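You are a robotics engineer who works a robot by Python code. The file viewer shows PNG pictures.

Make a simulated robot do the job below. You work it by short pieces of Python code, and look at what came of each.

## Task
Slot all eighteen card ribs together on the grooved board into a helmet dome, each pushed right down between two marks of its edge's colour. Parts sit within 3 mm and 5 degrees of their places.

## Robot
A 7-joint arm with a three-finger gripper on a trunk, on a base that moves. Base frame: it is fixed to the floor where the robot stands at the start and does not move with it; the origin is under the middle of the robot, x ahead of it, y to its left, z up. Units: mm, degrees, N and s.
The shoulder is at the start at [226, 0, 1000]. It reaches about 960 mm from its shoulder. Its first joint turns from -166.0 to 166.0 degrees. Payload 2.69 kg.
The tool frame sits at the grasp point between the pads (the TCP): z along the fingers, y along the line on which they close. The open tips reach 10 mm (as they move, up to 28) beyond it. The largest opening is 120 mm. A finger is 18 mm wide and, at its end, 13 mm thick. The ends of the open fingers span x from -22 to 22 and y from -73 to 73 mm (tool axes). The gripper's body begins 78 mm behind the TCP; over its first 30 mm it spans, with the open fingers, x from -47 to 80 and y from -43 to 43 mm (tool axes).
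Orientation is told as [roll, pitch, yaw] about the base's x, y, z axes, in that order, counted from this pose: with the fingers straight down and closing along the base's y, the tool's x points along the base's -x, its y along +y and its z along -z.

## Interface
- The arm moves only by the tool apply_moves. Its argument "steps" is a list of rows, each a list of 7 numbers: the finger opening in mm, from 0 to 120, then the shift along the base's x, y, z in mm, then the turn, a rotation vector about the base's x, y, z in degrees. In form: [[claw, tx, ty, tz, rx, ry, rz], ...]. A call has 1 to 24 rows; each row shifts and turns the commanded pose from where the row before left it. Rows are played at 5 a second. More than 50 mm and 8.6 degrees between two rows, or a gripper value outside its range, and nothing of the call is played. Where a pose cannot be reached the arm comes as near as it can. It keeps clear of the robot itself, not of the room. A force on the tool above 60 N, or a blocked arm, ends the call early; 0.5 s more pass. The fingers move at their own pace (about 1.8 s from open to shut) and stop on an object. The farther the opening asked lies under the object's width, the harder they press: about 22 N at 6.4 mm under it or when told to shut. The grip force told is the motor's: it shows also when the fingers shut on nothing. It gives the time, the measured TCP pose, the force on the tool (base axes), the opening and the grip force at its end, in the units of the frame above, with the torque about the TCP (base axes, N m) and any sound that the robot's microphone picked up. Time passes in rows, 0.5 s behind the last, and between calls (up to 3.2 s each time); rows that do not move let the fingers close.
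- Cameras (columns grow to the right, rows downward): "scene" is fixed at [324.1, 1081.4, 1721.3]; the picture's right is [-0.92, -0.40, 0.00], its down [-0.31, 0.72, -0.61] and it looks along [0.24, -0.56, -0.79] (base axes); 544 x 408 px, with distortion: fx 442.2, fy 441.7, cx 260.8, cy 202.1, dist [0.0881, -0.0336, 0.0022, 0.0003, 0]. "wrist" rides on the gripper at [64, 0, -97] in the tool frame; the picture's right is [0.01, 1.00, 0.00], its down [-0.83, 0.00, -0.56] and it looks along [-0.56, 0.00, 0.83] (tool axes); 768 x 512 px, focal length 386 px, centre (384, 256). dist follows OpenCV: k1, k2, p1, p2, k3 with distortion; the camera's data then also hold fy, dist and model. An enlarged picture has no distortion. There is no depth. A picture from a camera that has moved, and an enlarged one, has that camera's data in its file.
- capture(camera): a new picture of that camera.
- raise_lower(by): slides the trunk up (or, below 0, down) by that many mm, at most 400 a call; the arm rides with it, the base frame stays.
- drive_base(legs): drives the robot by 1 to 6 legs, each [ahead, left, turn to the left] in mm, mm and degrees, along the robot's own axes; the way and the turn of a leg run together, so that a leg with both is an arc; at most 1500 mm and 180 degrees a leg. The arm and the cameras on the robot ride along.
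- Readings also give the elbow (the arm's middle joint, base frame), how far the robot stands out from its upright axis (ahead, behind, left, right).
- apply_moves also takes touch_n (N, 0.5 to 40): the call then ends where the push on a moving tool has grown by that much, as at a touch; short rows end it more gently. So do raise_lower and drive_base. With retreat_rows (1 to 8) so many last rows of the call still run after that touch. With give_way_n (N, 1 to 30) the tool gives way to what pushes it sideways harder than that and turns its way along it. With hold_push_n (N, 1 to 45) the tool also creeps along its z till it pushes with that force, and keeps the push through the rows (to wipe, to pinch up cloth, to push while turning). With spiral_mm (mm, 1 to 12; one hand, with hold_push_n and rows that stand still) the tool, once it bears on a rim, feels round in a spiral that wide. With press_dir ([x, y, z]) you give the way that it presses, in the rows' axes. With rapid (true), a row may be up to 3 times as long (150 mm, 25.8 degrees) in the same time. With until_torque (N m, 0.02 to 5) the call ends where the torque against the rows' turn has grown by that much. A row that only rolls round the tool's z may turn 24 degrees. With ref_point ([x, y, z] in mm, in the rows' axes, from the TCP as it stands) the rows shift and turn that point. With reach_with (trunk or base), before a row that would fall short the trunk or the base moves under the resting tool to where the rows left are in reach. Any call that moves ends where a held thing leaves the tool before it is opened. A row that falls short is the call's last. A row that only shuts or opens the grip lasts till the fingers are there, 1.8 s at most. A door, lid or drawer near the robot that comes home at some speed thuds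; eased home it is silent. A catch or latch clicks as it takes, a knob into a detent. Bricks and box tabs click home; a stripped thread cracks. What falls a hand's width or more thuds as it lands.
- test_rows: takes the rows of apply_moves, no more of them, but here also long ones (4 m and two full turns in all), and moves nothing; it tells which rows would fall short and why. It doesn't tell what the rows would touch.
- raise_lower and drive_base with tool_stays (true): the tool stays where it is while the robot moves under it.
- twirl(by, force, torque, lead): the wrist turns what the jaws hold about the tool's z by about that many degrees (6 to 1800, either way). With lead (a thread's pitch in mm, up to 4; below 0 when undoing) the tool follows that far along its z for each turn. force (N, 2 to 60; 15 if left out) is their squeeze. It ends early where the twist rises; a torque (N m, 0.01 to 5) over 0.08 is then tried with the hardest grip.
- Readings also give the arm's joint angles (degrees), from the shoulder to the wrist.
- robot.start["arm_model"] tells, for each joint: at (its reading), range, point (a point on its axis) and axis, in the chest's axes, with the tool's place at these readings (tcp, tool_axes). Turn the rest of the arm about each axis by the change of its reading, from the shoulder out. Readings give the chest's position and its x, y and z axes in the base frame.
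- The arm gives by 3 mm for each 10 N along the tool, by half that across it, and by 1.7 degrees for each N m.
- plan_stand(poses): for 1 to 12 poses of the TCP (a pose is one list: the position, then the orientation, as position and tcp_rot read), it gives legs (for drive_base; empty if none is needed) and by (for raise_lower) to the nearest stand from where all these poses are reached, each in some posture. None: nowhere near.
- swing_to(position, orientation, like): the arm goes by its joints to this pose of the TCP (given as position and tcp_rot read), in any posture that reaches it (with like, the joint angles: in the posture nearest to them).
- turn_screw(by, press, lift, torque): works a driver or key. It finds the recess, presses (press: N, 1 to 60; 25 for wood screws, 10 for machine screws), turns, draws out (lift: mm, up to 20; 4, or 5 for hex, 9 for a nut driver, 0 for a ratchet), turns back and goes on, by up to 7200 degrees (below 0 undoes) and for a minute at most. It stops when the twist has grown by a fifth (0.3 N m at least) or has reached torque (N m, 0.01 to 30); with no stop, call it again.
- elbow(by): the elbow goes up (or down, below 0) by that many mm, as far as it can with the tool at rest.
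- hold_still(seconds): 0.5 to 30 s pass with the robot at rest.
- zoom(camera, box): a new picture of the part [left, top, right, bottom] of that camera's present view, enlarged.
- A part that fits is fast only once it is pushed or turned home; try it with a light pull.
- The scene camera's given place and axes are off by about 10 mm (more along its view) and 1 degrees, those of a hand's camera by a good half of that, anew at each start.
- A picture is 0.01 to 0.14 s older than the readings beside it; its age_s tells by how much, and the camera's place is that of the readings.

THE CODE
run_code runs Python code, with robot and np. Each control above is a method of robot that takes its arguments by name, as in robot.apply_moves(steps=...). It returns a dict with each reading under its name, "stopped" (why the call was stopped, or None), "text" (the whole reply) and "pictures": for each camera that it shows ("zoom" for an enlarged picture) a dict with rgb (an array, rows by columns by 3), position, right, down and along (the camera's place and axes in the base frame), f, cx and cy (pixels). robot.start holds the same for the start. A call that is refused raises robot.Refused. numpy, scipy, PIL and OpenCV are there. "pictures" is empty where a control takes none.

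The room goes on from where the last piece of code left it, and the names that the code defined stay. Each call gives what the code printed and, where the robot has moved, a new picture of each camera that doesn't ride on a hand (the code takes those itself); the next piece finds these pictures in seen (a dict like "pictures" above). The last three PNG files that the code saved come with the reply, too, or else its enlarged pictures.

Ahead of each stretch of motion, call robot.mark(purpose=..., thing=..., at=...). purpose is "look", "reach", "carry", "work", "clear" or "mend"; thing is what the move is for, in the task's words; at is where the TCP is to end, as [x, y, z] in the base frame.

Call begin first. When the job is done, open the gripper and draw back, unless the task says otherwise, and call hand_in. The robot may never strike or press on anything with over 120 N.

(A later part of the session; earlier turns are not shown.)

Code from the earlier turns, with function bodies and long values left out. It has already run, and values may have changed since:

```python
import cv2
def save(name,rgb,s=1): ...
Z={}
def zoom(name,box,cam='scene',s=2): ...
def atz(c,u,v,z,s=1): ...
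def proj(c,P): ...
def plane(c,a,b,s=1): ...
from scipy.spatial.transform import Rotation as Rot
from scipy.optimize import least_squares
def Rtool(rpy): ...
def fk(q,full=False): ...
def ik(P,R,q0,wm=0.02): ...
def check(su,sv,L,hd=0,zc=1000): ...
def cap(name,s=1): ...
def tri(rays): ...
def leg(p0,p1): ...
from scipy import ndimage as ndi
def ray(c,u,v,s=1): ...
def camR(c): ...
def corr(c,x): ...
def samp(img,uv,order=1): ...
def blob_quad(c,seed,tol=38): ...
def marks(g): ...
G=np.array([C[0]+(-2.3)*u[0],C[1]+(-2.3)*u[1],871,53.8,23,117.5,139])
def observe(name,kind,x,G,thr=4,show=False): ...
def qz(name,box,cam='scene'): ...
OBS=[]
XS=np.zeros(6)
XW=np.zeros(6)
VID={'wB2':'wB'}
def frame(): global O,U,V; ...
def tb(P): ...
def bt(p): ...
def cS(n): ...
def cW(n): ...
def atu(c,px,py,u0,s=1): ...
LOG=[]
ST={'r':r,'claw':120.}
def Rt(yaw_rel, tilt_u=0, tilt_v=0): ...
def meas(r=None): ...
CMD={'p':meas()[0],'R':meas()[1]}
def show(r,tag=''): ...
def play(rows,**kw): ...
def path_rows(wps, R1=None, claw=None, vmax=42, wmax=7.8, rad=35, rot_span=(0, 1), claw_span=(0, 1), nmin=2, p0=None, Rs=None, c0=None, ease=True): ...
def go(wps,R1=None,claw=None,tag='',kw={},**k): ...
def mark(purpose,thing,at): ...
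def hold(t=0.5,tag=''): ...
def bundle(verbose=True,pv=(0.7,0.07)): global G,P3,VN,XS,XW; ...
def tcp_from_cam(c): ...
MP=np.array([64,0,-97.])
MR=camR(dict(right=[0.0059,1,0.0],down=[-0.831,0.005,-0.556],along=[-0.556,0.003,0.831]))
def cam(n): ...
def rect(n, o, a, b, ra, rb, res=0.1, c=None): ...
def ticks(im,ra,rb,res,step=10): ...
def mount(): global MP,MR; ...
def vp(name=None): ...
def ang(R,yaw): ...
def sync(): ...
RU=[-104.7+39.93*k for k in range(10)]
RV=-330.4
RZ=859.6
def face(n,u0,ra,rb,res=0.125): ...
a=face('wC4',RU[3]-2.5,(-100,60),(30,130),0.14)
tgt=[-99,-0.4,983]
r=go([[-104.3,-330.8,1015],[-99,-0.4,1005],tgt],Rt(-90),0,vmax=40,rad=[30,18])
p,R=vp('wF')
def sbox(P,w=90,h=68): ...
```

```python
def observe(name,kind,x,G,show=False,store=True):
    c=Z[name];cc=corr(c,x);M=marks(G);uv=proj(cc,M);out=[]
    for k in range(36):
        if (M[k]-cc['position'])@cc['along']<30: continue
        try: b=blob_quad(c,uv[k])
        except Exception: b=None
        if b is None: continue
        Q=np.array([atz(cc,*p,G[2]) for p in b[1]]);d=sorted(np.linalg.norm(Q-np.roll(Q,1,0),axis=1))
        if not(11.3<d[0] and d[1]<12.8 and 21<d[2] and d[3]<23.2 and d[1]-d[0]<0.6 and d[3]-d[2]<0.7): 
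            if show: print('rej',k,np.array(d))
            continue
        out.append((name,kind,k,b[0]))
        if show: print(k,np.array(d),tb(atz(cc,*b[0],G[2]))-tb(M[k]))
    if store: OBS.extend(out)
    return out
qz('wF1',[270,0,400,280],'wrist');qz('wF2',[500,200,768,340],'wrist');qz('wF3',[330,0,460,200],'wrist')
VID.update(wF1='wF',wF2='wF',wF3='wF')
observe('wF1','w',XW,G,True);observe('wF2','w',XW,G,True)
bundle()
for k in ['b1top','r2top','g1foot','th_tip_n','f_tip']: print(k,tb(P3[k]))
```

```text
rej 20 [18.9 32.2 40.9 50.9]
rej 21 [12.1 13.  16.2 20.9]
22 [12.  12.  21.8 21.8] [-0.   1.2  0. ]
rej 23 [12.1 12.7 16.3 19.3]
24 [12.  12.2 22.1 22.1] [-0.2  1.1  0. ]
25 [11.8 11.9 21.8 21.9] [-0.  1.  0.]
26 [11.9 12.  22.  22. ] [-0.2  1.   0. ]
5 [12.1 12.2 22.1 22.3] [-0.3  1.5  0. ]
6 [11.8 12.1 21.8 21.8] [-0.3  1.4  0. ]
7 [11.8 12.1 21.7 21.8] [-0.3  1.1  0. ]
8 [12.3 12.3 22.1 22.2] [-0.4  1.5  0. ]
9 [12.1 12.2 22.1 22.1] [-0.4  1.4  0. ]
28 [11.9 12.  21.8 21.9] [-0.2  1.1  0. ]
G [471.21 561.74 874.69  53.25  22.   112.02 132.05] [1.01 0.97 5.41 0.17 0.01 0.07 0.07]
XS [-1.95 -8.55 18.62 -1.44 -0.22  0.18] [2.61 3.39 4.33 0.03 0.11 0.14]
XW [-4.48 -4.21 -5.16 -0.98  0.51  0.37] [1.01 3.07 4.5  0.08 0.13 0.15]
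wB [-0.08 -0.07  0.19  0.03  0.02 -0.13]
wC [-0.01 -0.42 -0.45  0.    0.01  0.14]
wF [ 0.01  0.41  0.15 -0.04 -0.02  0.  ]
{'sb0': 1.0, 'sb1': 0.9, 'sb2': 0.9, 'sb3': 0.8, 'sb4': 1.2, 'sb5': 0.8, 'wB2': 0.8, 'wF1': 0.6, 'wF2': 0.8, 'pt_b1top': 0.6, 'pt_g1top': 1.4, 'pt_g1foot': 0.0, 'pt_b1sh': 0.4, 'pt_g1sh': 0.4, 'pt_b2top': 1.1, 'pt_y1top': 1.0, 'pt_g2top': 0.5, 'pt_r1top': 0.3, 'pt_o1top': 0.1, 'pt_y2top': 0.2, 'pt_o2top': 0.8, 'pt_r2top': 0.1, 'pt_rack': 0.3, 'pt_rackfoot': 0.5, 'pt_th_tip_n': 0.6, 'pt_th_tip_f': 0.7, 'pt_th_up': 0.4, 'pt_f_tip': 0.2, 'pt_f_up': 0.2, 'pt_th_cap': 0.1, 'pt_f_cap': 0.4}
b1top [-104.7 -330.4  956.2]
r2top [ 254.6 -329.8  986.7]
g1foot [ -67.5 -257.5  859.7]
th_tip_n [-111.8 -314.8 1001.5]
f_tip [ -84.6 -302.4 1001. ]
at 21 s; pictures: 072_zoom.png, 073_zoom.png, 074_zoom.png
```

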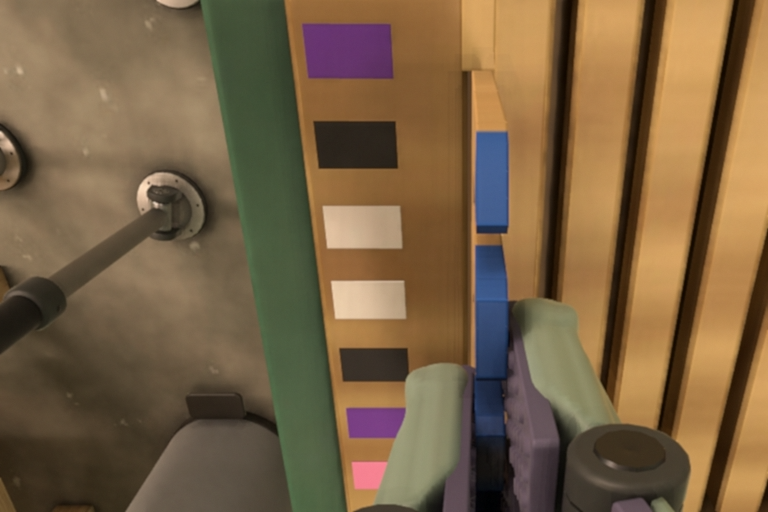

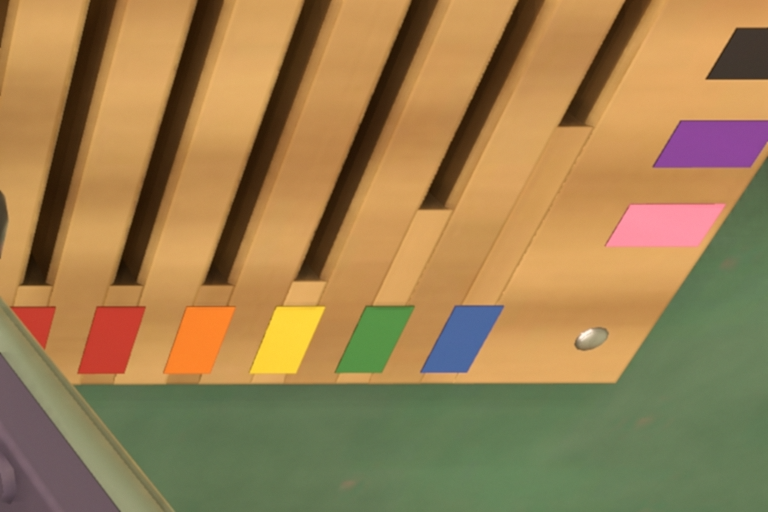

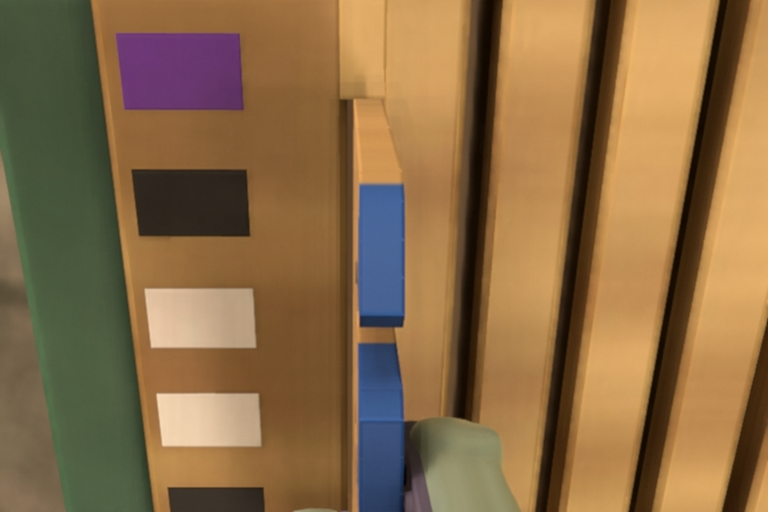

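```python
D=np.array([(99,3,96.8),(99,16,95.3),(99,28,91.5),(99,38,86.5),(99,50.5,77),(77,3,111),(77,16,110),(77,28,107.5),(77,38,103.8),(77,50,98),(77,60,90.5),(77,72.5,77),(55,3,119.5),(55,16,118.5),(55,28,116),(55,38,113),(55,50,108),(55,60,102),(55,72,93),(55,82,82.5),(33,3,124.5),(11,3,127)])
def dome(uu,vv,e=None):
    e=DE if e is None else e; return e[0]+e[1]*np.sqrt(np.maximum(0,1-(uu/e[2])**2-(vv/e[3])**2))
rr=least_squares(lambda e:dome(D[:,0],D[:,1],e)-D[:,2],[40,88,130,110]);DE=rr.x;print(DE,rr.fun,dome(55,93.4),dome(33,94.5),dome(11,94.5))
HB=0.6  # rib bottom lies this far under the h=0 used above
class Rib:
    def __init__(s,kind,off,L):
        s.kind,s.off,s.L=kind,off,L; s.build()
    def top(s,x): return dome(s.off,x)+HB if s.kind=='low' else dome(x,s.off)+HB-UB
    def build(s):
        L=s.L;sl=[c for c in np.arange(-99,100,22.) if abs(c)<L-8];s.sl=sl;w=2.8
        if s.kind=='low':
            P=[(-L,0),(L,0)];xs=[L]+[c for c in sl[::-1]]+[-L]
            for i in range(len(xs)-1):
                a=xs[i]-(w+2 if i>0 else 0);b=xs[i+1]+(w+2 if i<len(xs)-2 else 0)
                if i>0: P+=[(xs[i]-w,43+HB),(xs[i]-w,s.top(xs[i]-w)-3)]
                P+=[(x,s.top(x)) for x in np.linspace(a,b,3)]
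                if i<len(xs)-2: P+=[(xs[i+1]+w,s.top(xs[i+1]+w)-3),(xs[i+1]+w,43+HB)]
        else:
            P=[(-L,0)]
            for c in sl: P+=[(c-w-2,0),(c-w,3),(c-w,USL),(c+w,USL),(c+w,3),(c+w+2,0)]
            P+=[(L,0)]+[(x,s.top(x)) for x in np.linspace(L,-L,41)]
        s.P=np.array(P);s.H=s.P[:,1].max()
        s.mask=np.zeros((700,1400),np.uint8);cv2.fillPoly(s.mask,[np.round((s.P+[140,2])*5-0.5).astype(np.int32)],1);s.mask=cv2.erode(s.mask,np.ones((3,3),np.uint8))
        pts=[];tg=[];n=len(s.P)
        for i in range(n):
            a,b,c=s.P[i],s.P[(i+1)%n],s.P[i-1];l=np.linalg.norm(b-a);t=(b-a)/l;m=max(1,int(l/3))
            for y in(-2.5,2.5):
                for f in (np.arange(m)+.5)/m: q=a+f*(b-a);pts.append([y,*q]);tg.append([0,*t])
            t0=(a-c)/np.linalg.norm(a-c)
            if t0@t<0.9:
                for y in(-1.2,0,1.2): pts.append([y,*a]);tg.append([1,0,0])
        s.E=np.array(pts);s.T=np.array(tg)
    def blocks(s,p,o,eps=0.0):
        # p: Nx3 local points, o: local eye
        d=o-p;d[:,0]=np.where(np.abs(d[:,0])<1e-6,1e-6,d[:,0]);t1=(-2.42-p[:,0])/d[:,0];t2=(2.42-p[:,0])/d[:,0]
        lo=np.clip(np.minimum(t1,t2),0,1);hi=np.clip(np.maximum(t1,t2),0,np.minimum(1,lo+260/np.linalg.norm(d,axis=1)))
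        t=lo[:,None]+(hi-lo)[:,None]*np.linspace(0,1,120)**2;q=p[:,None,1:]+t[...,None]*d[:,None,1:]
        i=((q[...,1]+2)*5).astype(int);j=((q[...,0]+140)*5).astype(int);ok=(i>=0)&(i<700)&(j>=0)&(j<1400)
        return (hi>lo)&(s.mask[np.clip(i,0,699),np.clip(j,0,1399)]*ok).any(1)
UB=14;USL=30
LOW={'blue':Rib('low',99,50.5),'green':Rib('low',77,72.5),'yellow':Rib('low',55,93.4),'orange':Rib('low',33,94.5),'red':Rib('low',11,94.5)}
def TB(): return np.array([U,V,[0,0,1]]).T
def ribT(x,rot90=0):
    # x: u,v,z of bottom centre, tilts about u,v,z (deg). returns base-frame (R,t)
    return TB()@Rot.from_rotvec(np.radians(x[3:6])).as_matrix()@Rot.from_euler('z',rot90,degrees=True).as_matrix(),bt(np.array(x[:3]))
def gboxes(wd):
    h=wd/2-2.5
    return [([-24,2+h,-22],[25,18+h,26]),([-26,2+h,-39],[27,28+h,-14]),([-24,6+h,-80],[25,44,-30]),([-10,-18.5-h,-22],[12,-3-h,26]),([-12,-28.5-h,-39],[14,-3-h,-14]),([-10,-44,-80],[12,-6-h,-30]),([-47,-48,-330],[47,48,-78]),([45,-18,-130],[85,18,-78])]
def boxblock(p,o,boxes):
    d=o-p;d=np.where(np.abs(d)<1e-6,1e-6,d);m=np.zeros(len(p),bool)
    for a,b in boxes:
        t1=(np.array(a)-p)/d;t2=(np.array(b)-p)/d;lo=np.minimum(t1,t2).max(1);hi=np.maximum(t1,t2).min(1);m|=(hi>np.maximum(lo,0))&(lo<1)
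    return m
WORLD={}  # name -> (rib, x, rot90)
def visible(rib,R,t,c,tool,wrist,skip=None,zmin=None):
    Pw=rib.E@R.T+t;o=c['position'];m=~rib.blocks(rib.E,R.T@(o-t))
    if tool is not None:
        Pt,Rtl,wd=tool;m&=~boxblock((Pw-Pt)@Rtl,Rtl.T@(o-Pt),gboxes(wd)[:6] if wrist else gboxes(wd))
    for k,(rb,x,r9) in WORLD.items():
        if k==skip or not m.any(): continue
        R2,t2=ribT(x,r9);idx=np.where(m)[0];m[idx]&=~rb.blocks((Pw[idx]-t2)@R2,R2.T@(o-t2))
    if zmin is not None: m&=Pw[:,2]>zmin
    return m&((Pw-o)@c['along']>20)
def edge_search(img,uv,nrm,rad,sig=1.0):
    dd=np.arange(-rad-2,rad+2.01,0.5);S=samp(img,uv[:,None,:]+dd[None,:,None]*nrm[:,None,:]);tt=np.stack([-nrm[:,1],nrm[:,0]],1)
    S=(S+samp(img,(uv+tt)[:,None,:]+dd[None,:,None]*nrm[:,None,:])+samp(img,(uv-tt)[:,None,:]+dd[None,:,None]*nrm[:,None,:]))/3
    g=np.linalg.norm(ndi.gaussian_filter1d(S,sig*2,axis=1,order=1,mode='nearest'),axis=2)*2
    pk=np.zeros_like(g,bool);pk[:,1:-1]=(g[:,1:-1]>=g[:,:-2])&(g[:,1:-1]>g[:,2:]);pk&=np.abs(dd)<=rad
    sc=np.where(pk,np.minimum(g,14)*np.exp(-0.5*(dd/(rad*0.7))**2),0);i=np.clip(sc.argmax(1),1,len(dd)-2);a=np.arange(len(uv))
    den=g[a,i-1]-2*g[a,i]+g[a,i+1];off=dd[i]+0.5*np.clip(0.5*(g[a,i-1]-g[a,i+1])/np.where(np.abs(den)<1e-9,-1e-9,den),-1,1)
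    return off,np.where(sc.max(1)>0,np.clip((g[a,i]-2.5)/7,0,1),0)
def fit_rib(rib,x0,views,tool=None,rot90=0,sd=(2,2,2,1,1,1),skip=None,zmin=None,rads=(2.0,1.3,0.8,0.6,0.5),draw=None,xp=None):
    # views: list of (name, cam)
    x=np.array(x0,float);xp=x.copy() if xp is None else np.array(xp,float);imgs={n:np.asarray(Z[n]['rgb']).astype(float) for n,c in views}
    for it,rad in enumerate(rads):
        R,t=ribT(x,rot90);data=[]
        if it in(0,2): VIS={n:visible(rib,R,t,c,tool,n[0]=='w',skip,zmin) for n,c in views}
        for n,c in views:
            m=VIS[n];Pw=rib.E[m]@R.T+t;uv=proj(c,Pw);tv=proj(c,Pw+rib.T[m]@R.T*0.5)-uv;sc=((Pw-c['position'])@c['along'])/c['f'];l=np.linalg.norm(tv,axis=1)
            H,W=imgs[n].shape[:2];ok=(uv[:,0]>4)&(uv[:,0]<W-4)&(uv[:,1]>4)&(uv[:,1]<H-4)&(l*sc>0.04)
            if ok.sum()<3: continue
            tv=tv[ok]/l[ok,None];nr=np.stack([-tv[:,1],tv[:,0]],1);uv=uv[ok];sc=sc[ok]
            off,wt=edge_search(imgs[n],uv,nr,max(1.6,rad/np.median(sc)));wt=wt*np.minimum(1,l[ok]*sc/0.3)
            data.append((n,c,rib.E[m][ok],uv+off[:,None]*nr,nr,sc,wt))
        def f(x):
            R,t=ribT(x,rot90);return np.r_[np.concatenate([((proj(c,E@R.T+t)-q)*nr).sum(1)*sc*np.sqrt(wt)/max(0.15,rad*0.25) for n,c,E,q,nr,sc,wt in data]),(x-xp)/np.array(sd)]
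        r=least_squares(f,x,loss='cauchy',f_scale=1.0);x=r.x
    s=np.sqrt(np.diag(np.linalg.inv(r.jac.T@r.jac)))
    R,t=ribT(x,rot90);q_=[]
    for n,c,E,q,nr,sc,wt in data:
        e=((proj(c,E@R.T+t)-q)*nr).sum(1)*sc;g=wt>0.3;q_.append('%s %d/%d'%(n,(np.abs(e[g])<0.25).sum(),len(e)))
    if draw: overlay(rib,x,views,VIS,rot90,draw)
    return x,s,q_
def overlay(rib,x,views,VIS,rot90,name,s=2):
    R,t=ribT(x,rot90);ims=[]
    for n,c in views:
        im=cv2.resize(np.asarray(Z[n]['rgb']).astype(np.uint8),None,fx=s,fy=s,interpolation=cv2.INTER_CUBIC);uv=proj(c,rib.E[VIS[n]]@R.T+t)*s
        ok=(uv[:,0]>0)&(uv[:,0]<im.shape[1])&(uv[:,1]>0)&(uv[:,1]<im.shape[0]);uv=uv[ok]
        if not len(uv): continue
        for a,b in uv: cv2.circle(im,(int(a*16-8),int(b*16-8)),20,(0,255,255),-1,cv2.LINE_AA,4)
        lo=np.maximum(uv.min(0)-60,0).astype(int);hi=(uv.max(0)+60).astype(int);ims.append(im[lo[1]:hi[1],lo[0]:hi[0]])
    H=max(i.shape[0] for i in ims);save(name+'.png',np.hstack([np.pad(i,((0,H-i.shape[0]),(0,4),(0,0))) for i in ims]))
def toolpose(c):
    # tool pose from a corrected wrist camera
    c0=dict(position=np.zeros(3),right=np.array([1.,0,0]),down=np.array([0,1.,0]),along=np.array([0,0,1.]));d=corr(c0,XW);Rd=camR(d)
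    Rn=camR(c)@Rd.T;Pn=c['position']-Rn@d['position'];R=Rn@MR.T;return Pn-R@MP,R
tool=(*toolpose(cam('wF3')),5)
with np.printoptions(precision=2):
    print(tb(tool[0]),ang(tool[1],-90))
    for vs in (['sF'],['wF3'],['sF','wF3']):
        print(vs,*fit_rib(LOW['blue'],[-98.5,0,884.5,0,0,0],[(n,cam(n)) for n in vs],tool,draw='fit'))
```

```text
[ 49.5  78.  124.3 103.2] [-0.2 -0.2  0.2  0.4  0.2 -0.3 -0.5 -0.5 -0.2 -0.3  0.1 -0.2 -0.1 -0.1  0.2  0.3  0.3  0.7  0.4 -0.6  0.1  0.1] 49.49136447121574 73.03282101914901 80.06717080280045
[-97.86  -0.01 983.56] [ 0.04  0.11 -0.02]
['sF'] [-96.94   3.24 887.     0.55  -0.17  -0.18] [0.55 0.54 1.07 0.07 0.05 0.07] ['sF 141/183']
['wF3'] [-98.36   2.77 896.97  -0.52  -0.38   0.03] [0.04 0.2  2.09 0.29 0.04 0.07] ['wF3 98/163']
['sF', 'wF3'] [-98.29   1.93 884.28   0.72  -0.38  -0.03] [0.03 0.05 0.09 0.05 0.03 0.04] ['sF 138/183', 'wF3 93/168']
at 21 s; pictures: fit.png
```

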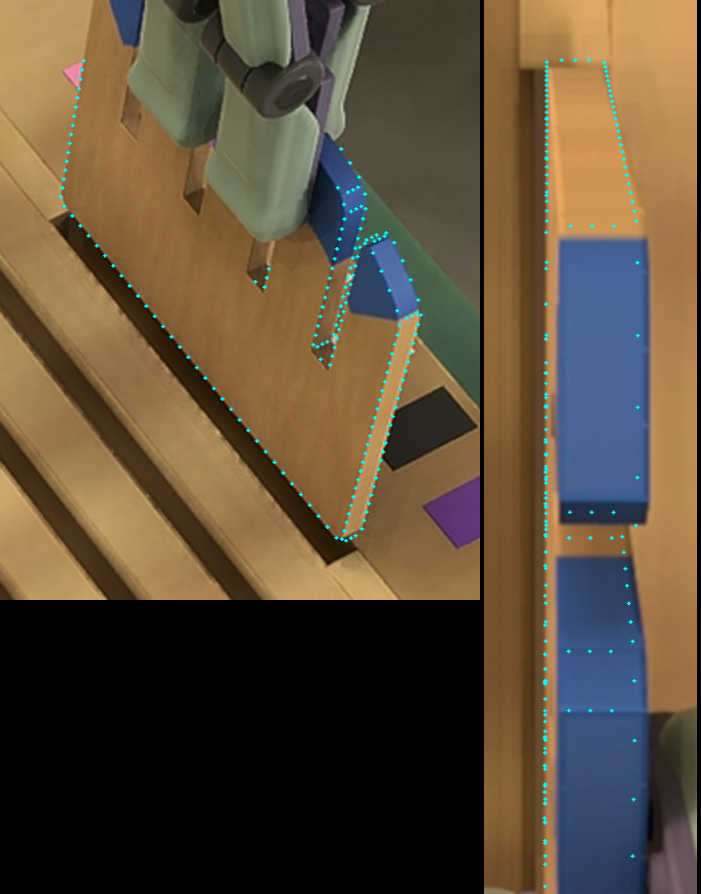

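```python
def retag(s):
    E=list(s.E);T=list(s.T);ty=[]
    for p,t in zip(E,T):
        if t[0]==1: ty.append(2)
        elif abs(t[2])>0.999 or p[2]<s.top(p[1])-4.5 or p[2]<1: ty.append(1)
        else: ty.append(0)
    if s.kind=='low':
        x=np.linspace(-s.L,s.L,400);h=s.top(x);dh=np.gradient(h,x);nn=np.stack([-dh,np.ones_like(x)],1)/np.hypot(dh,1)[:,None];Q=np.stack([x,h],1)-18*nn
        Q=Q[np.abs(x)<s.L-1];Q=Q[np.abs(Q[:,0])<min(64,s.L-20)];tq=np.gradient(Q,axis=0);tq/=np.linalg.norm(tq,axis=1)[:,None]
        for q,t in zip(Q[::8],tq[::8]):
            if min(abs(q[0]-c) for c in s.sl)>3.8:
                for y in(-2.5,2.5): E.append([y,*q]);T.append([0,*t]);ty.append(3)
        for c in s.sl:
            for e in(c-2.8,c+2.8):
                if abs(e)<Q[:,0].max():
                    for y in(-1.2,0,1.2): E.append([y,e,np.interp(e,Q[:,0],Q[:,1])]);T.append([1,0,0]);ty.append(4)
    s.E=np.array(E);s.T=np.array(T);s.ty=np.array(ty)
for rb in LOW.values(): rb.build();retag(rb)
_vis=visible
def visible(rib,R,t,c,tool,wrist,skip=None,zmin=None):
    m=_vis(rib,R,t,c,tool,wrist,skip,zmin);o=R.T@(c['position']-t);gr=np.abs(o[0])/np.linalg.norm(o-[0,0,rib.H*0.7])
    near=np.sign(rib.E[:,0])==np.sign(o[0]);side=rib.T[:,0]==0
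    if gr<0.1:
        if abs(o[0])>2.5 and rib.kind=='low': m&=~(side&near&(rib.ty!=3))
        else: m&=~(side&(rib.ty==3))
        m&=~(side&(rib.ty==1)&(np.abs(rib.E[:,1])<rib.L-0.1)&(rib.E[:,2]>0.1))
    m&=~(side&~near&(rib.ty==3))
    return m
with np.printoptions(precision=2):
    for vs in (['sF'],['wF3'],['sF','wF3']):
        print(vs,*fit_rib(LOW['blue'],[-98,0.3,884.7,0,0,0],[(n,cam(n)) for n in vs],tool,sd=(1,1,0.3,0.3,0.5,0.5),rads=(1.3,1,.7,.6,.5),draw='fit'))
```

```text
['sF'] [-96.59   3.61 887.71   0.68  -0.26  -0.23] [0.53 0.52 1.04 0.05 0.06 0.07] ['sF 150/189']
['wF3'] [-97.86   1.35 884.6    0.71  -0.06   0.35] [0.26 0.13 0.33 0.09 0.15 0.2 ] ['wF3 27/62']
['sF', 'wF3'] [-97.99   2.26 885.06   0.67  -0.18  -0.01] [0.07 0.08 0.13 0.06 0.05 0.04] ['sF 147/189', 'wF3 21/64']
at 21 s; pictures: fit.png
```

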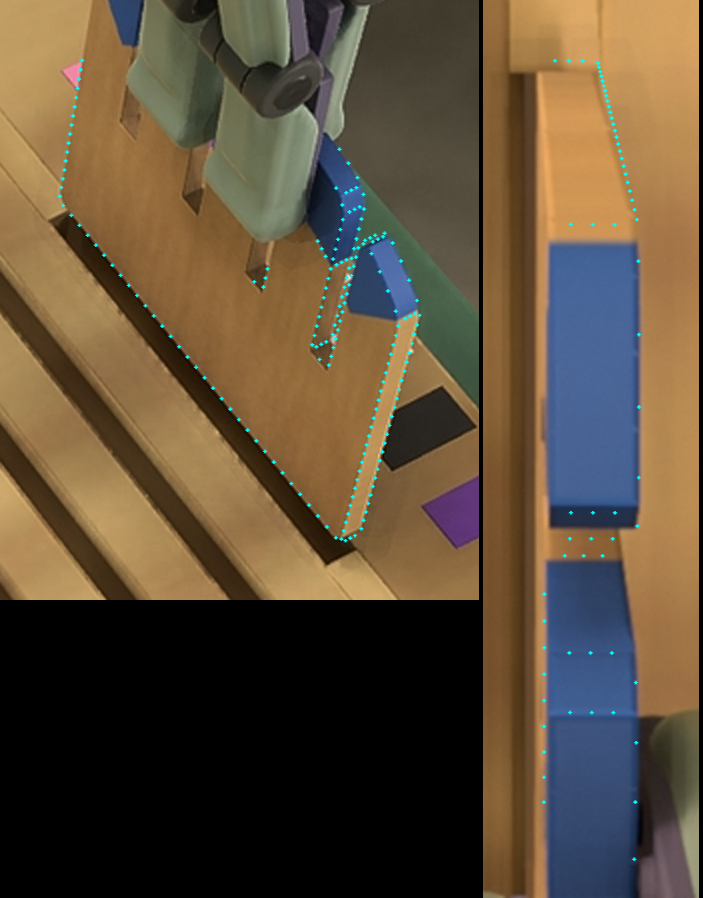

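```python
RC=['blue','green','blue','yellow','green','red','orange','yellow','orange','red']
for k in range(10): WORLD['L%d'%k]=(LOW[RC[k]],np.array([RU[k],-330.3,859.0,0,0,0]),0)
with np.printoptions(precision=2):
    for k,vs in [(0,['s1a']),(0,['wB1']),(1,['s1a']),(1,['wB1']),(2,['s1a']),(2,['wC3']),(3,['s1b']),(3,['wC4']),(0,['s1a','wB1','wC3']),(1,['s1a','wB1','wC3']),(2,['s1a','wC3'])]:
        tl=(*toolpose(cam('wC3')),26) if 'wC' in vs[-1] else None
        print(k,vs,*fit_rib(WORLD['L%d'%k][0],WORLD['L%d'%k][1],[(n,cam(n)) for n in vs],tl,sd=(1,1,0.03,0.5,0.5,0.5),rads=(1.3,1,.7,.6,.5),skip='L%d'%k,zmin=877,draw='fit%d'%k if len(vs)>1 else None))
```

```text
0 ['s1a'] [-104.98 -330.04  859.      0.19   -0.02    0.07] [0.12 0.17 0.03 0.11 0.07 0.04] ['s1a 223/319']
0 ['wB1'] [-104.59 -330.18  859.02   -0.05    0.07    0.04] [0.18 0.07 0.05 0.06 0.12 0.07] ['wB1 289/385']
1 ['s1a'] [ -65.17 -330.33  859.      0.11    0.05    0.05] [0.1  0.16 0.03 0.09 0.05 0.02] ['s1a 355/481']
1 ['wB1'] [ -64.76 -330.08  859.41   -0.06    0.02    0.15] [0.13 0.04 0.11 0.03 0.1  0.05] ['wB1 445/600']
2 ['s1a'] [ -24.92 -329.78  859.      0.34   -0.05    0.03] [0.1  0.19 0.03 0.11 0.06 0.03] ['s1a 247/326']
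2 ['wC3'] [ -25.17 -330.26  859.      0.05    0.1    -0.12] [0.2  0.11 0.03 0.08 0.13 0.09] ['wC3 196/279']
3 ['s1b'] [  14.69 -330.67  859.     -0.22    0.1     0.13] [0.08 0.15 0.03 0.07 0.04 0.02] ['s1b 374/596']
3 ['wC4'] [  14.99 -330.18  859.      0.19    0.08   -0.23] [0.14 0.07 0.03 0.04 0.08 0.05] ['wC4 363/499']
0 ['s1a', 'wB1', 'wC3'] [-104.93 -330.1   859.53   -0.03    0.07    0.12] [0.06 0.06 0.04 0.04 0.04 0.03] ['s1a 205/283', 'wB1 270/385', 'wC3 38/111']
1 ['s1a', 'wB1', 'wC3'] [ -64.93 -329.99  859.46    0.02    0.04    0.08] [0.05 0.04 0.04 0.04 0.03 0.02] ['s1a 353/481', 'wB1 274/398', 'wC3 96/205']
2 ['s1a', 'wC3'] [ -25.13 -330.18  859.01    0.1     0.08    0.03] [0.05 0.05 0.03 0.05 0.04 0.03] ['s1a 251/326', 'wC3 198/279']
at 21 s; pictures: fit0.png, fit2.png
```

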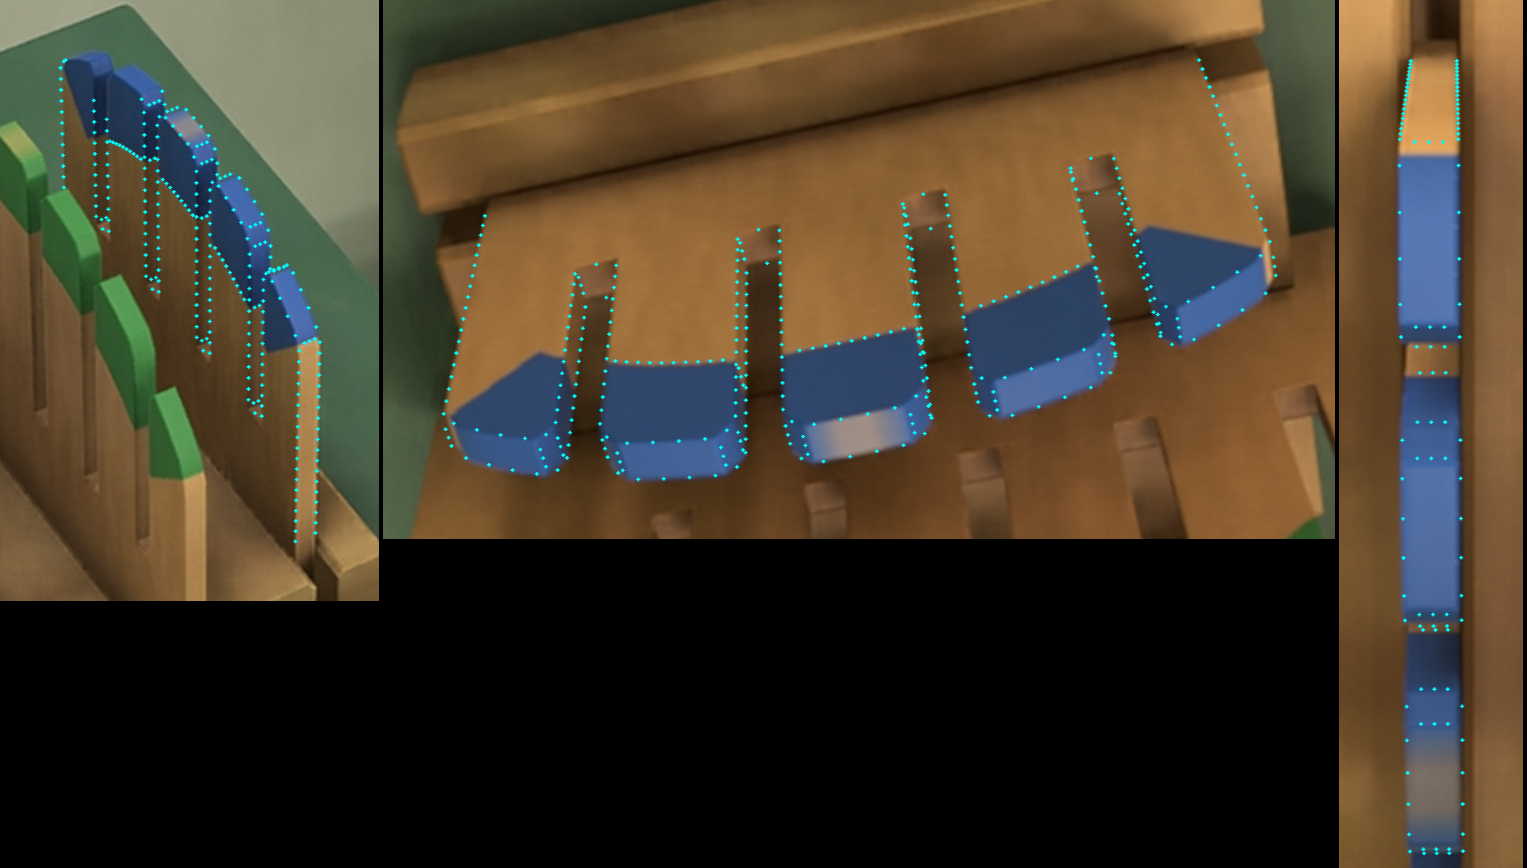

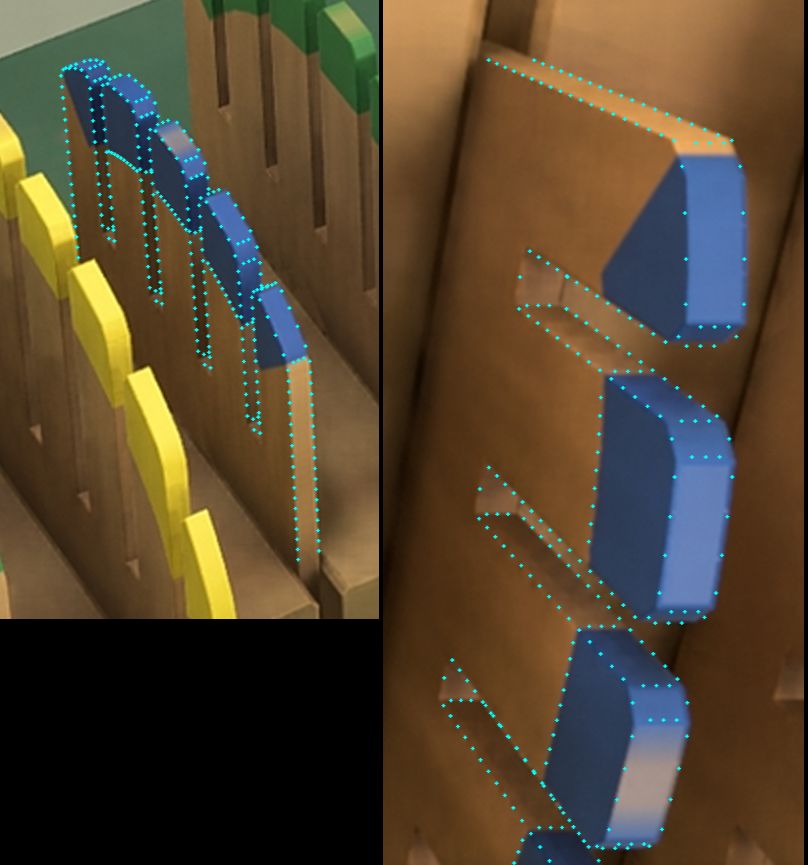

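```python
save('cmp.png',np.hstack([Z[n]['rgb'][:,320:440] for n in ['wD2','wE2','wF3']]),2)
for n in ['wD2','wE2','wF3']:
    im=Z[n]['rgb'].astype(float)[:,368:388].mean(1);b=im[:,2]-im[:,0];g=ndi.gaussian_filter1d(b,1.2,order=1)
    pk=[i for i in range(1,511) if abs(g[i])>6 and abs(g[i])>=abs(g[i-1]) and abs(g[i])>abs(g[i+1])]
    print(n,[round(i+0.5*(g[i-1]-g[i+1])/(g[i-1]-2*g[i]+g[i+1]),1) for i in pk],Z[n]['f'])
with np.printoptions(precision=2):
  for vs,wd in [(['sg3'],18),(['sg4'],5)]:
    print(fit_rib(LOW['blue'],WORLD['L0'][1]+[0,0,.3,0,0,0],[(n,cam(n)) for n in vs],(*toolpose(cam('wE2')),wd),sd=(1,1,0.03,0.5,0.5,0.5),rads=(1.3,1,.7,.6,.5),skip='L0',zmin=877))
```

```text
wD2 [np.float64(31.7), np.float64(183.4), np.float64(315.7), np.float64(326.4), np.float64(342.4)] 987.7
wE2 [np.float64(31.7), np.float64(183.6), np.float64(316.1), np.float64(327.0), np.float64(342.8)] 987.7
wF3 [np.float64(183.6), np.float64(315.8), np.float64(326.8), np.float64(342.7)] 987.7
(array([-105.09, -329.56,  859.3 ,   -0.07,    0.04,   -0.27]), array([0.26, 0.37, 0.03, 0.19, 0.13, 0.13]), ['sg3 104/155'])
(array([-105.27, -329.3 ,  859.3 ,    0.06,    0.41,   -0.52]), array([0.28, 0.34, 0.03, 0.18, 0.13, 0.19]), ['sg4 84/125'])
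at 21 s; pictures: cmp.png
```

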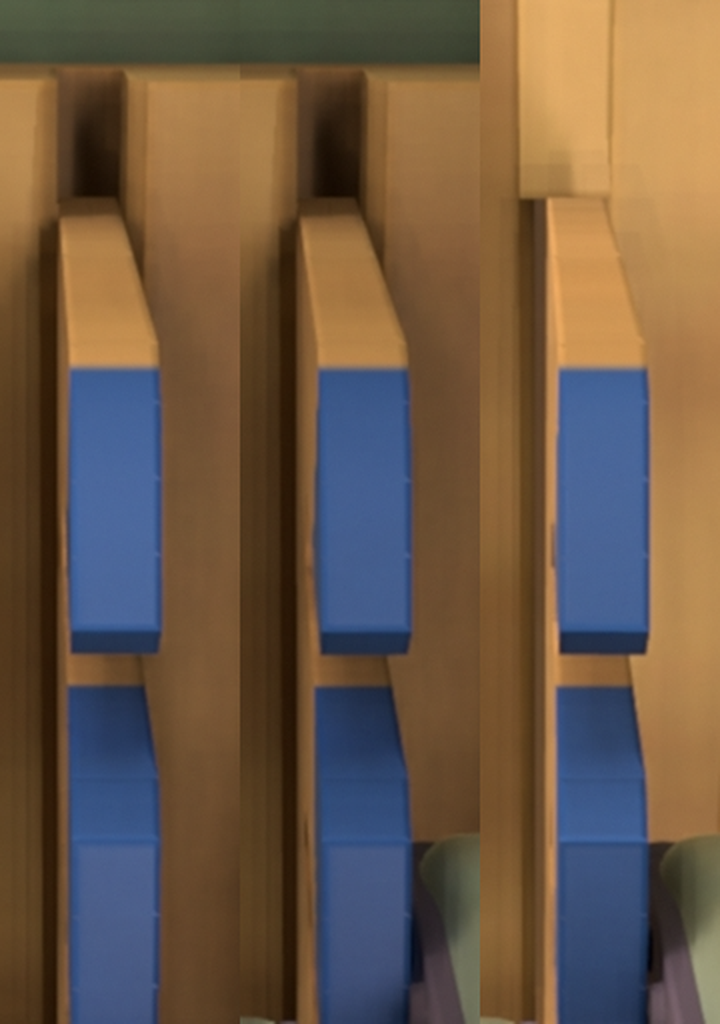

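```python
def fixsh(s):
    if s.kind!='low': return
    m=(s.ty==2)&(np.abs(s.E[:,1])>s.L-0.01)&(s.E[:,2]>10)
    s.E[m,1]=np.sign(s.E[m,1])*(s.L-1.15);s.E[m,2]=s.top(s.L-1.15)
for c_ in ('blue','green'): fixsh(LOW[c_])
with np.printoptions(precision=2):
    for k in (0,1,2):
        print(k,*fit_rib(WORLD['L%d'%k][0],WORLD['L%d'%k][1]+[1.3,0,0.3,0,0,0],[(n,cam(n)) for n in ['wD1']],(*toolpose(cam('wD1')),18),sd=(1,1,0.5,0.5,0.5,0.5),rads=(1.3,1,.7,.6,.5),skip='L%d'%k,zmin=877,draw='fit%d'%k if k==0 else None))
    del WORLD['L0']
    for vs in (['sF'],['wF3'],['sF','wF3']):
        print(vs,*fit_rib(LOW['blue'],[-98,1.0,884.7,0.2,0,0],[(n,cam(n)) for n in vs],tool,sd=(1,1,0.03,0.3,0.5,0.5),rads=(1.0,.8,.7,.6,.5),draw='fit'))
zoom('sF2',sbox([-99,45,895],50,38))
```

```text
0 [-103.3  -330.62  858.23   -0.44   -0.28    0.05] [0.16 0.32 0.23 0.17 0.11 0.07] ['wD1 73/122']
1 [ -64.11 -329.58  859.07   -0.04    0.07   -0.25] [0.19 0.18 0.33 0.13 0.15 0.13] ['wD1 137/210']
2 [ -23.71 -329.53  858.29    0.13    0.14   -0.27] [0.23 0.09 0.17 0.08 0.16 0.12] ['wD1 171/257']
['sF'] [-98.12   2.09 884.7    0.56  -0.22  -0.04] [0.04 0.07 0.03 0.07 0.05 0.04] ['sF 145/189']
['wF3'] [-97.78   1.76 884.7    0.58  -0.06   0.57] [0.29 0.12 0.03 0.09 0.16 0.24] ['wF3 26/62']
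['sF', 'wF3'] [-98.13   2.   884.7    0.3   -0.07  -0.01] [0.04 0.06 0.03 0.05 0.04 0.04] ['sF 142/190', 'wF3 27/62']
sF2 4775.8 -633.4 -84.8 (410, 544, 3)
at 21 s; pictures: fit0.png, fit.png, sF2.png
```

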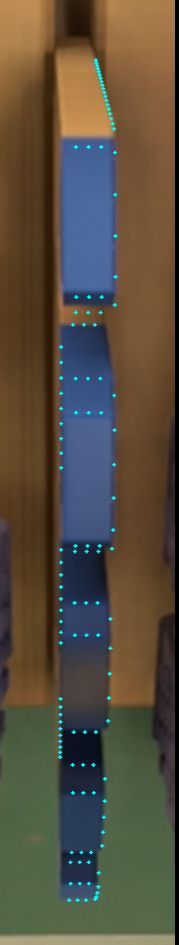

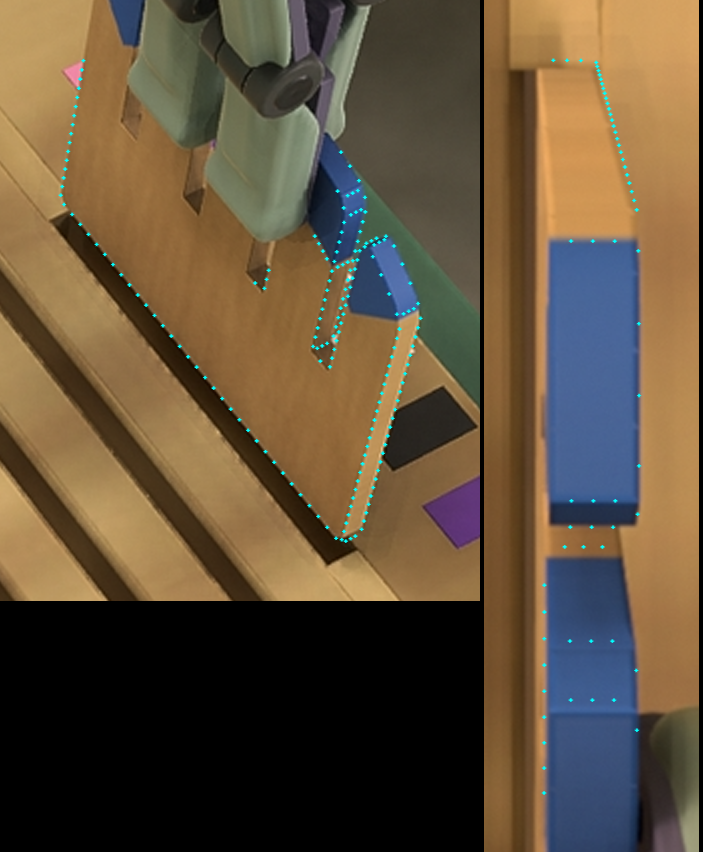

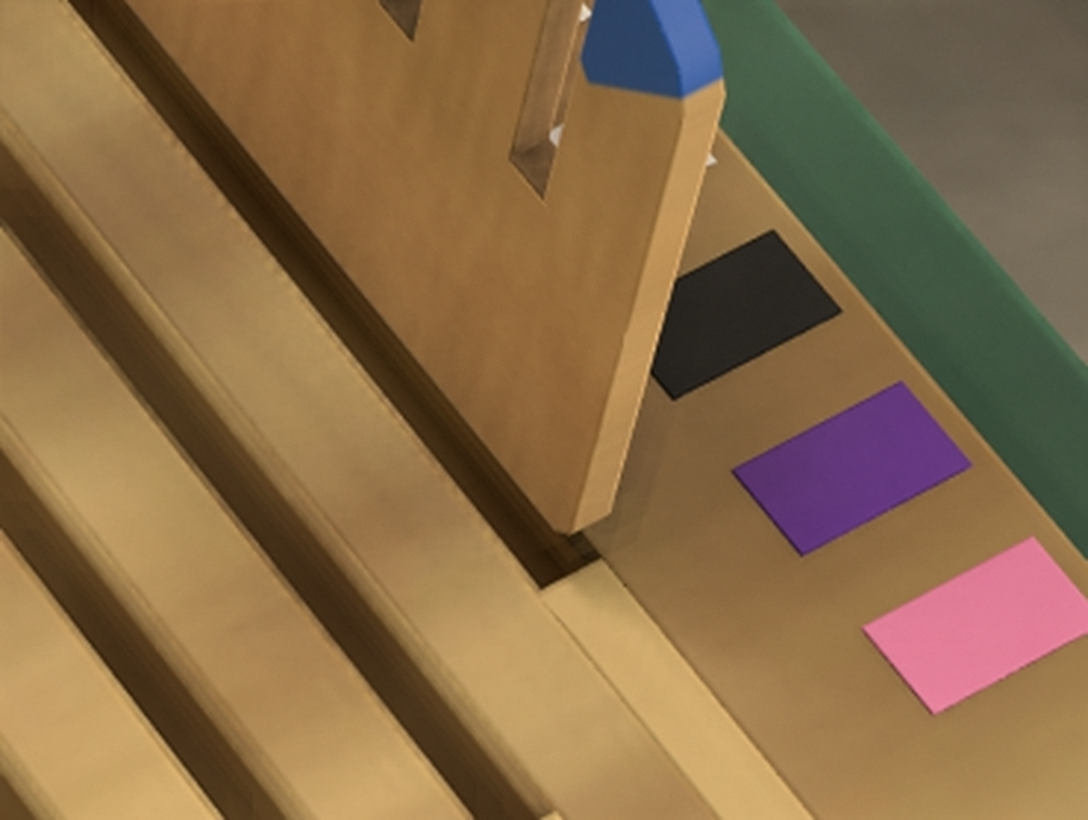

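```python
def row(claw,du=0,dv=0,dz=0,ru=0,rv=0,rz=0): return [claw,*(du*U+dv*V+np.array([0,0,dz])),*(ru*U+rv*V+np.array([0,0,rz]))]
mark('carry','blue rib',[-99.9,-1.5,959])
rows=[row(0,-0.9,-1.1,-3,ru=-0.25),row(0,dz=-3)]+[row(0,dz=-3)]*6+[row(0,dz=-1.5)]*5
r=play(rows,touch_n=7);show(r);print(r['text'])
p,R=vp('wG');print(p,ang(R,-90).tolist());zoom('sG',sbox([-99,20,900],100,76))
```

```text
t 23.0 P [-99.1  -0.9 960.5] cmd [-99.1  -0.9 960.5] rot [-0.1, 0.0, -36.7] F [ 0.2 -0.3  0.6] T [-0.06, -0.05, 0.0] w 4.9 g 20.5 stop stopped in row 10: the force on the tool changed by as much as was asked; the commanded pose now lies on the row's line, as far along as the tool got []
time_s: 23.0
position: [412.6, 481.8, 960.5]
tcp_rot: [-0.1, 0.0, -36.7]
ft_force: [0.4, 0.0, 0.6]
torque: [0.0, -0.08, 0.0]
gripper_width: 4.9
grasp_force: 20.5
joint angles: [45.4, 110.9, -65.8, 134.7, -58.4, 91.3, -9.0]
elbow: [643.4, 202.8, 1168.6]
joints allow a turn about the tool's z of: [180.0, -170.0]
trunk travel left (down, up): [-605.0, 9.0]
robot x, y, heading: [138.9, 57.7, 40.1]
stands out: [563.0, 306.0, 306.0, 306.0]
chest position: [233.3, 138.5, 1028.2]
chest axes: [[0.7646, 0.6445, 0.0], [-0.6445, 0.7646, 0.0], [0.0, 0.0, 1.0]]
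stops so far: 2
stopped in row 10: the force on the tool changed by as much as was asked; the commanded pose now lies on the row's line, as far along as the tool got
[-99.4  -2.2 959.3] [-0.08, 0.11, 0.03]
sG 2385.3 -147.1 108.4 (410, 544, 3)
at 23 s; pictures: scene, sG.png
```

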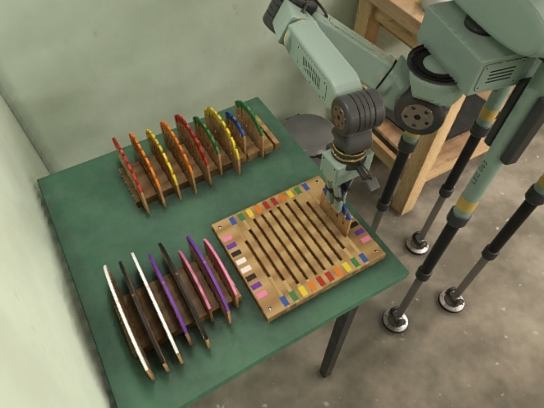

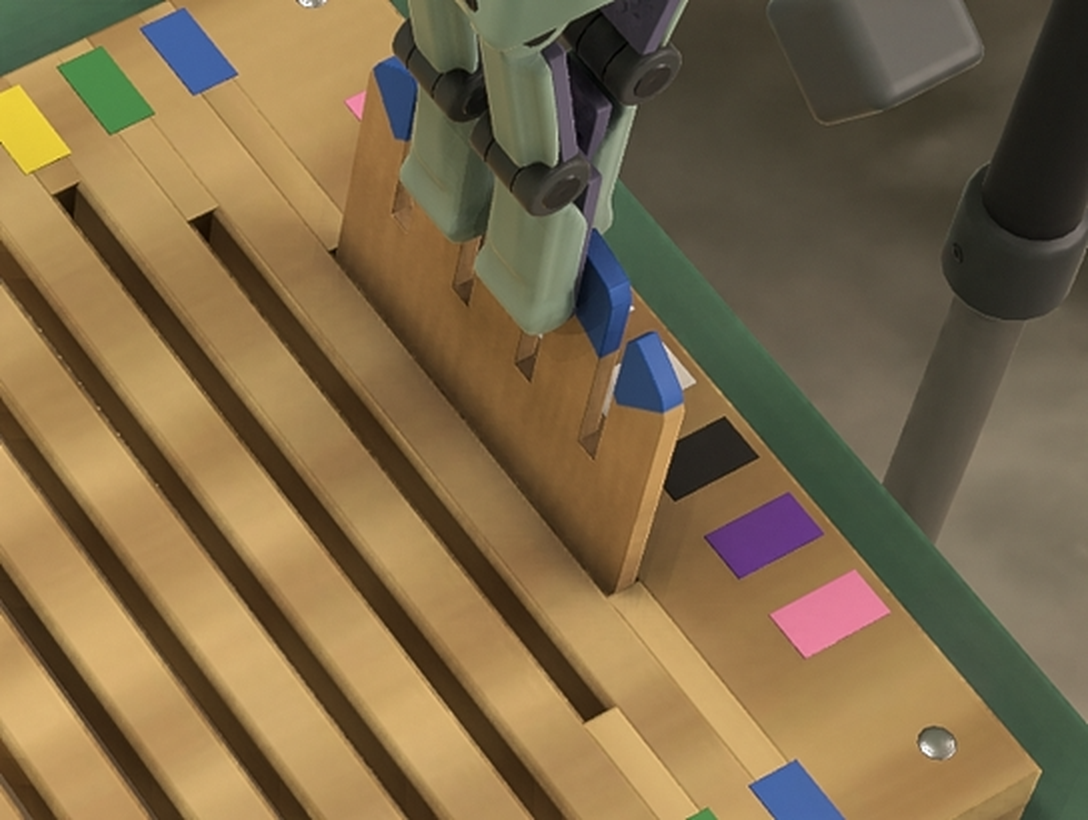

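```python
def play(rows,**kw):
    rows=[[float(x) for x in q] for q in rows]
    r=robot.apply_moves(steps=rows,**kw); ST['r']=r; ST['claw']=rows[-1][0]
    Ps=[CMD['p'].copy()];Rs=[CMD['R'].copy()]
    for q in rows: Ps.append(Ps[-1]+q[1:4]);Rs.append(Rot.from_rotvec(np.radians(q[4:7])).as_matrix()@Rs[-1])
    if r['stopped'] and "row's line" in r['text']:
        pm=(meas(r)[0]+tcp_from_cam(robot.capture(camera='wrist')['pictures']['wrist'])[0])/2;best=None
        for i in range(len(rows)):
            d=Ps[i+1]-Ps[i];t=np.clip((pm-Ps[i])@d/max(d@d,1e-9),0,1);e=np.linalg.norm(pm-Ps[i]-t*d)
            if best is None or e<best[0]: best=(e,Ps[i]+t*d,Rs[i+1] if t>0.5 else Rs[i])
        CMD['p'],CMD['R']=best[1:]
    elif r['stopped'] or 'commanded pose is now' in r['text']: sync()
    else: CMD['p'],CMD['R']=Ps[-1],Rs[-1]
    LOG.append((r['time_s'],r['position'],r['tcp_rot'],CMD['p'].copy(),CMD['R'].copy(),r['joint angles'],r['ft_force']))
    return r
CMD['p']=bt([-99.9,-1.5,959.7]);CMD['R']=Rt(-90,-0.25)
with np.printoptions(precision=2):
    print(*fit_rib(LOW['blue'],[-99,0.3,860.6,0,0,0],[('sG',cam('sG'))],(*toolpose(cam('wG')),5),sd=(0.05,1,1,0.3,0.5,0.5),rads=(1.0,.8,.7,.6,.5),zmin=876))
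WORLD['L0']=(LOW['blue'],np.array([-99,0,860.5,0,0,0.]),0)
def do(rows,tag='',**kw):
    for i in range(0,len(rows),24):
        r=play(rows[i:i+24],**kw)
        if r['stopped']: break
    show(r,tag);return r
def release_and_reach(k,open0=10):
    rib,x,_=WORLD['L%d'%k];p=tb(CMD['p']);tgt=np.array([x[0]+0.2,x[1]-0.5,x[2]+rib.H+1.7])
    zs=max([p[2]+38,tgt[2]+42]+[xx[2]+rb.H+25+16 for n,(rb,xx,_) in WORLD.items() if n[0]=='L' and min(p[0],tgt[0])-45<xx[0]<max(p[0],tgt[0])+45])
    mark('clear','placed rib',[p[0],p[1],p[2]+28])
    rows=[row(open0),row(open0,dz=9),row(open0,dz=19)];do(rows,'let go')
    mark('reach',RC[k]+' rib',tgt)
    return go([[p[0],p[1],zs],[tgt[0],tgt[1],zs],tgt],Rt(-90),18,vmax=45,rad=[12,16],claw_span=(0.1,0.4),tag='at grasp')
r=release_and_reach(2)
def look_grasp(k,nm):
    qz(nm,[250,0,640,340],'wrist');rib,x,_=WORLD['L%d'%k];c=cam(nm);tl=toolpose(c)
    save(nm+'.png',Z[nm]['rgb']);return tl
tl=look_grasp(2,'wH');print(tb(tl[0]))
```

```text
[-99.     0.65 860.4    0.66  -0.97   0.12] [0.05 0.09 0.35 0.11 0.13 0.06] ['sG 114/143']
let go t 24.1 P [-97.7   0.1 990. ] cmd [-99.9  -1.5 987.7] rot [-0.1, 0.0, -36.7] F [ 0.5 -0.1 -0.2] T [0.01, -0.0, -0.03] w 9.8 g 0.0 stop None []
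at grasp t 27.0 P [ -22.1 -330.3  958.5] cmd [ -24.6 -330.8  958. ] rot [0.1, 0.2, -36.7] F [ 0.1  0.3 -0.6] T [0.0, 0.0, -0.02] w 18.1 g 0.1 stop None []
[ -23.6 -331.   957. ]
at 27 s; pictures: scene, wH.png
```

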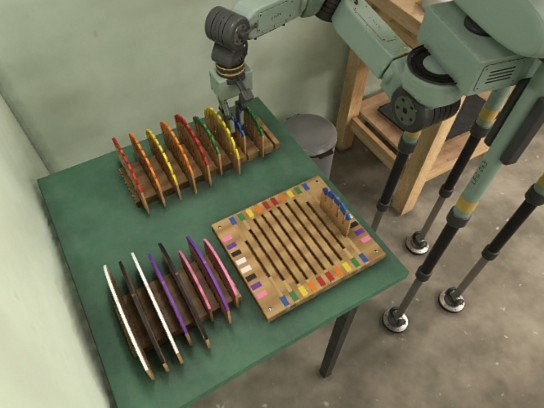

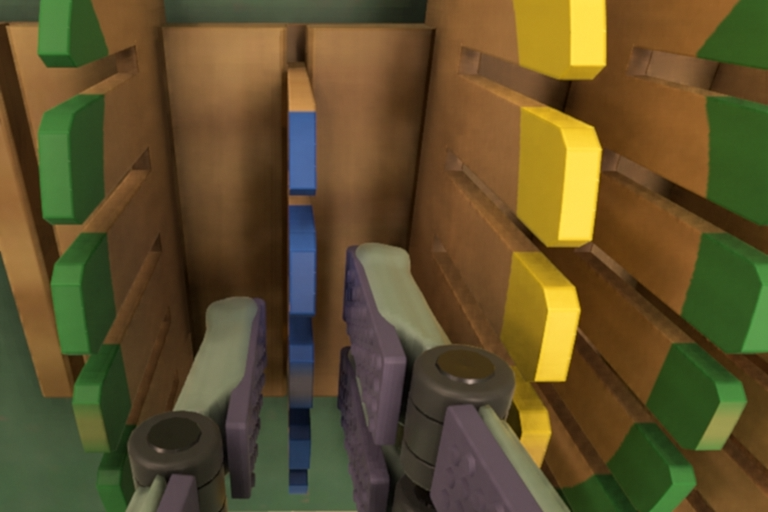

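```python
qz('sH',sbox([-99,0,915],100,76))
with np.printoptions(precision=2):
    print(*fit_rib(LOW['blue'],[-99,0.3,860.6,0,0,0],[('sH',cam('sH'))],None,sd=(0.05,1,1,0.3,0.5,0.5),rads=(1.0,.8,.7,.6,.5),zmin=876,skip='L0',draw='fit'))
    for k in (1,2,3):
        print(k,*fit_rib(WORLD['L%d'%k][0],WORLD['L%d'%k][1]+[0.8,0,0,0,0,0],[('wH',cam('wH'))],(*tl,18),sd=(1,1,0.5,0.2,0.5,0.5),rads=(1.6,1.2,.8,.6,.5),skip='L%d'%k,zmin=877))
save('sH.png',Z['sH']['rgb'],2)
```

```text
[-99.     0.37 861.46   0.15   0.04   0.3 ] [0.05 0.1  0.34 0.11 0.11 0.05] ['sH 253/398']
1 [ -64.35 -329.98  858.25    0.35   -0.34    0.3 ] [0.12 0.11 0.22 0.09 0.08 0.08] ['wH 166/279']
2 [ -24.69 -330.37  859.19   -0.42   -0.05    0.08] [0.17 0.29 0.19 0.15 0.11 0.07] ['wH 74/122']
3 [  15.05 -330.09  859.12    0.07    0.01   -0.15] [0.16 0.12 0.24 0.07 0.11 0.12] ['wH 138/230']
at 27 s; pictures: fit.png, sH.png
```

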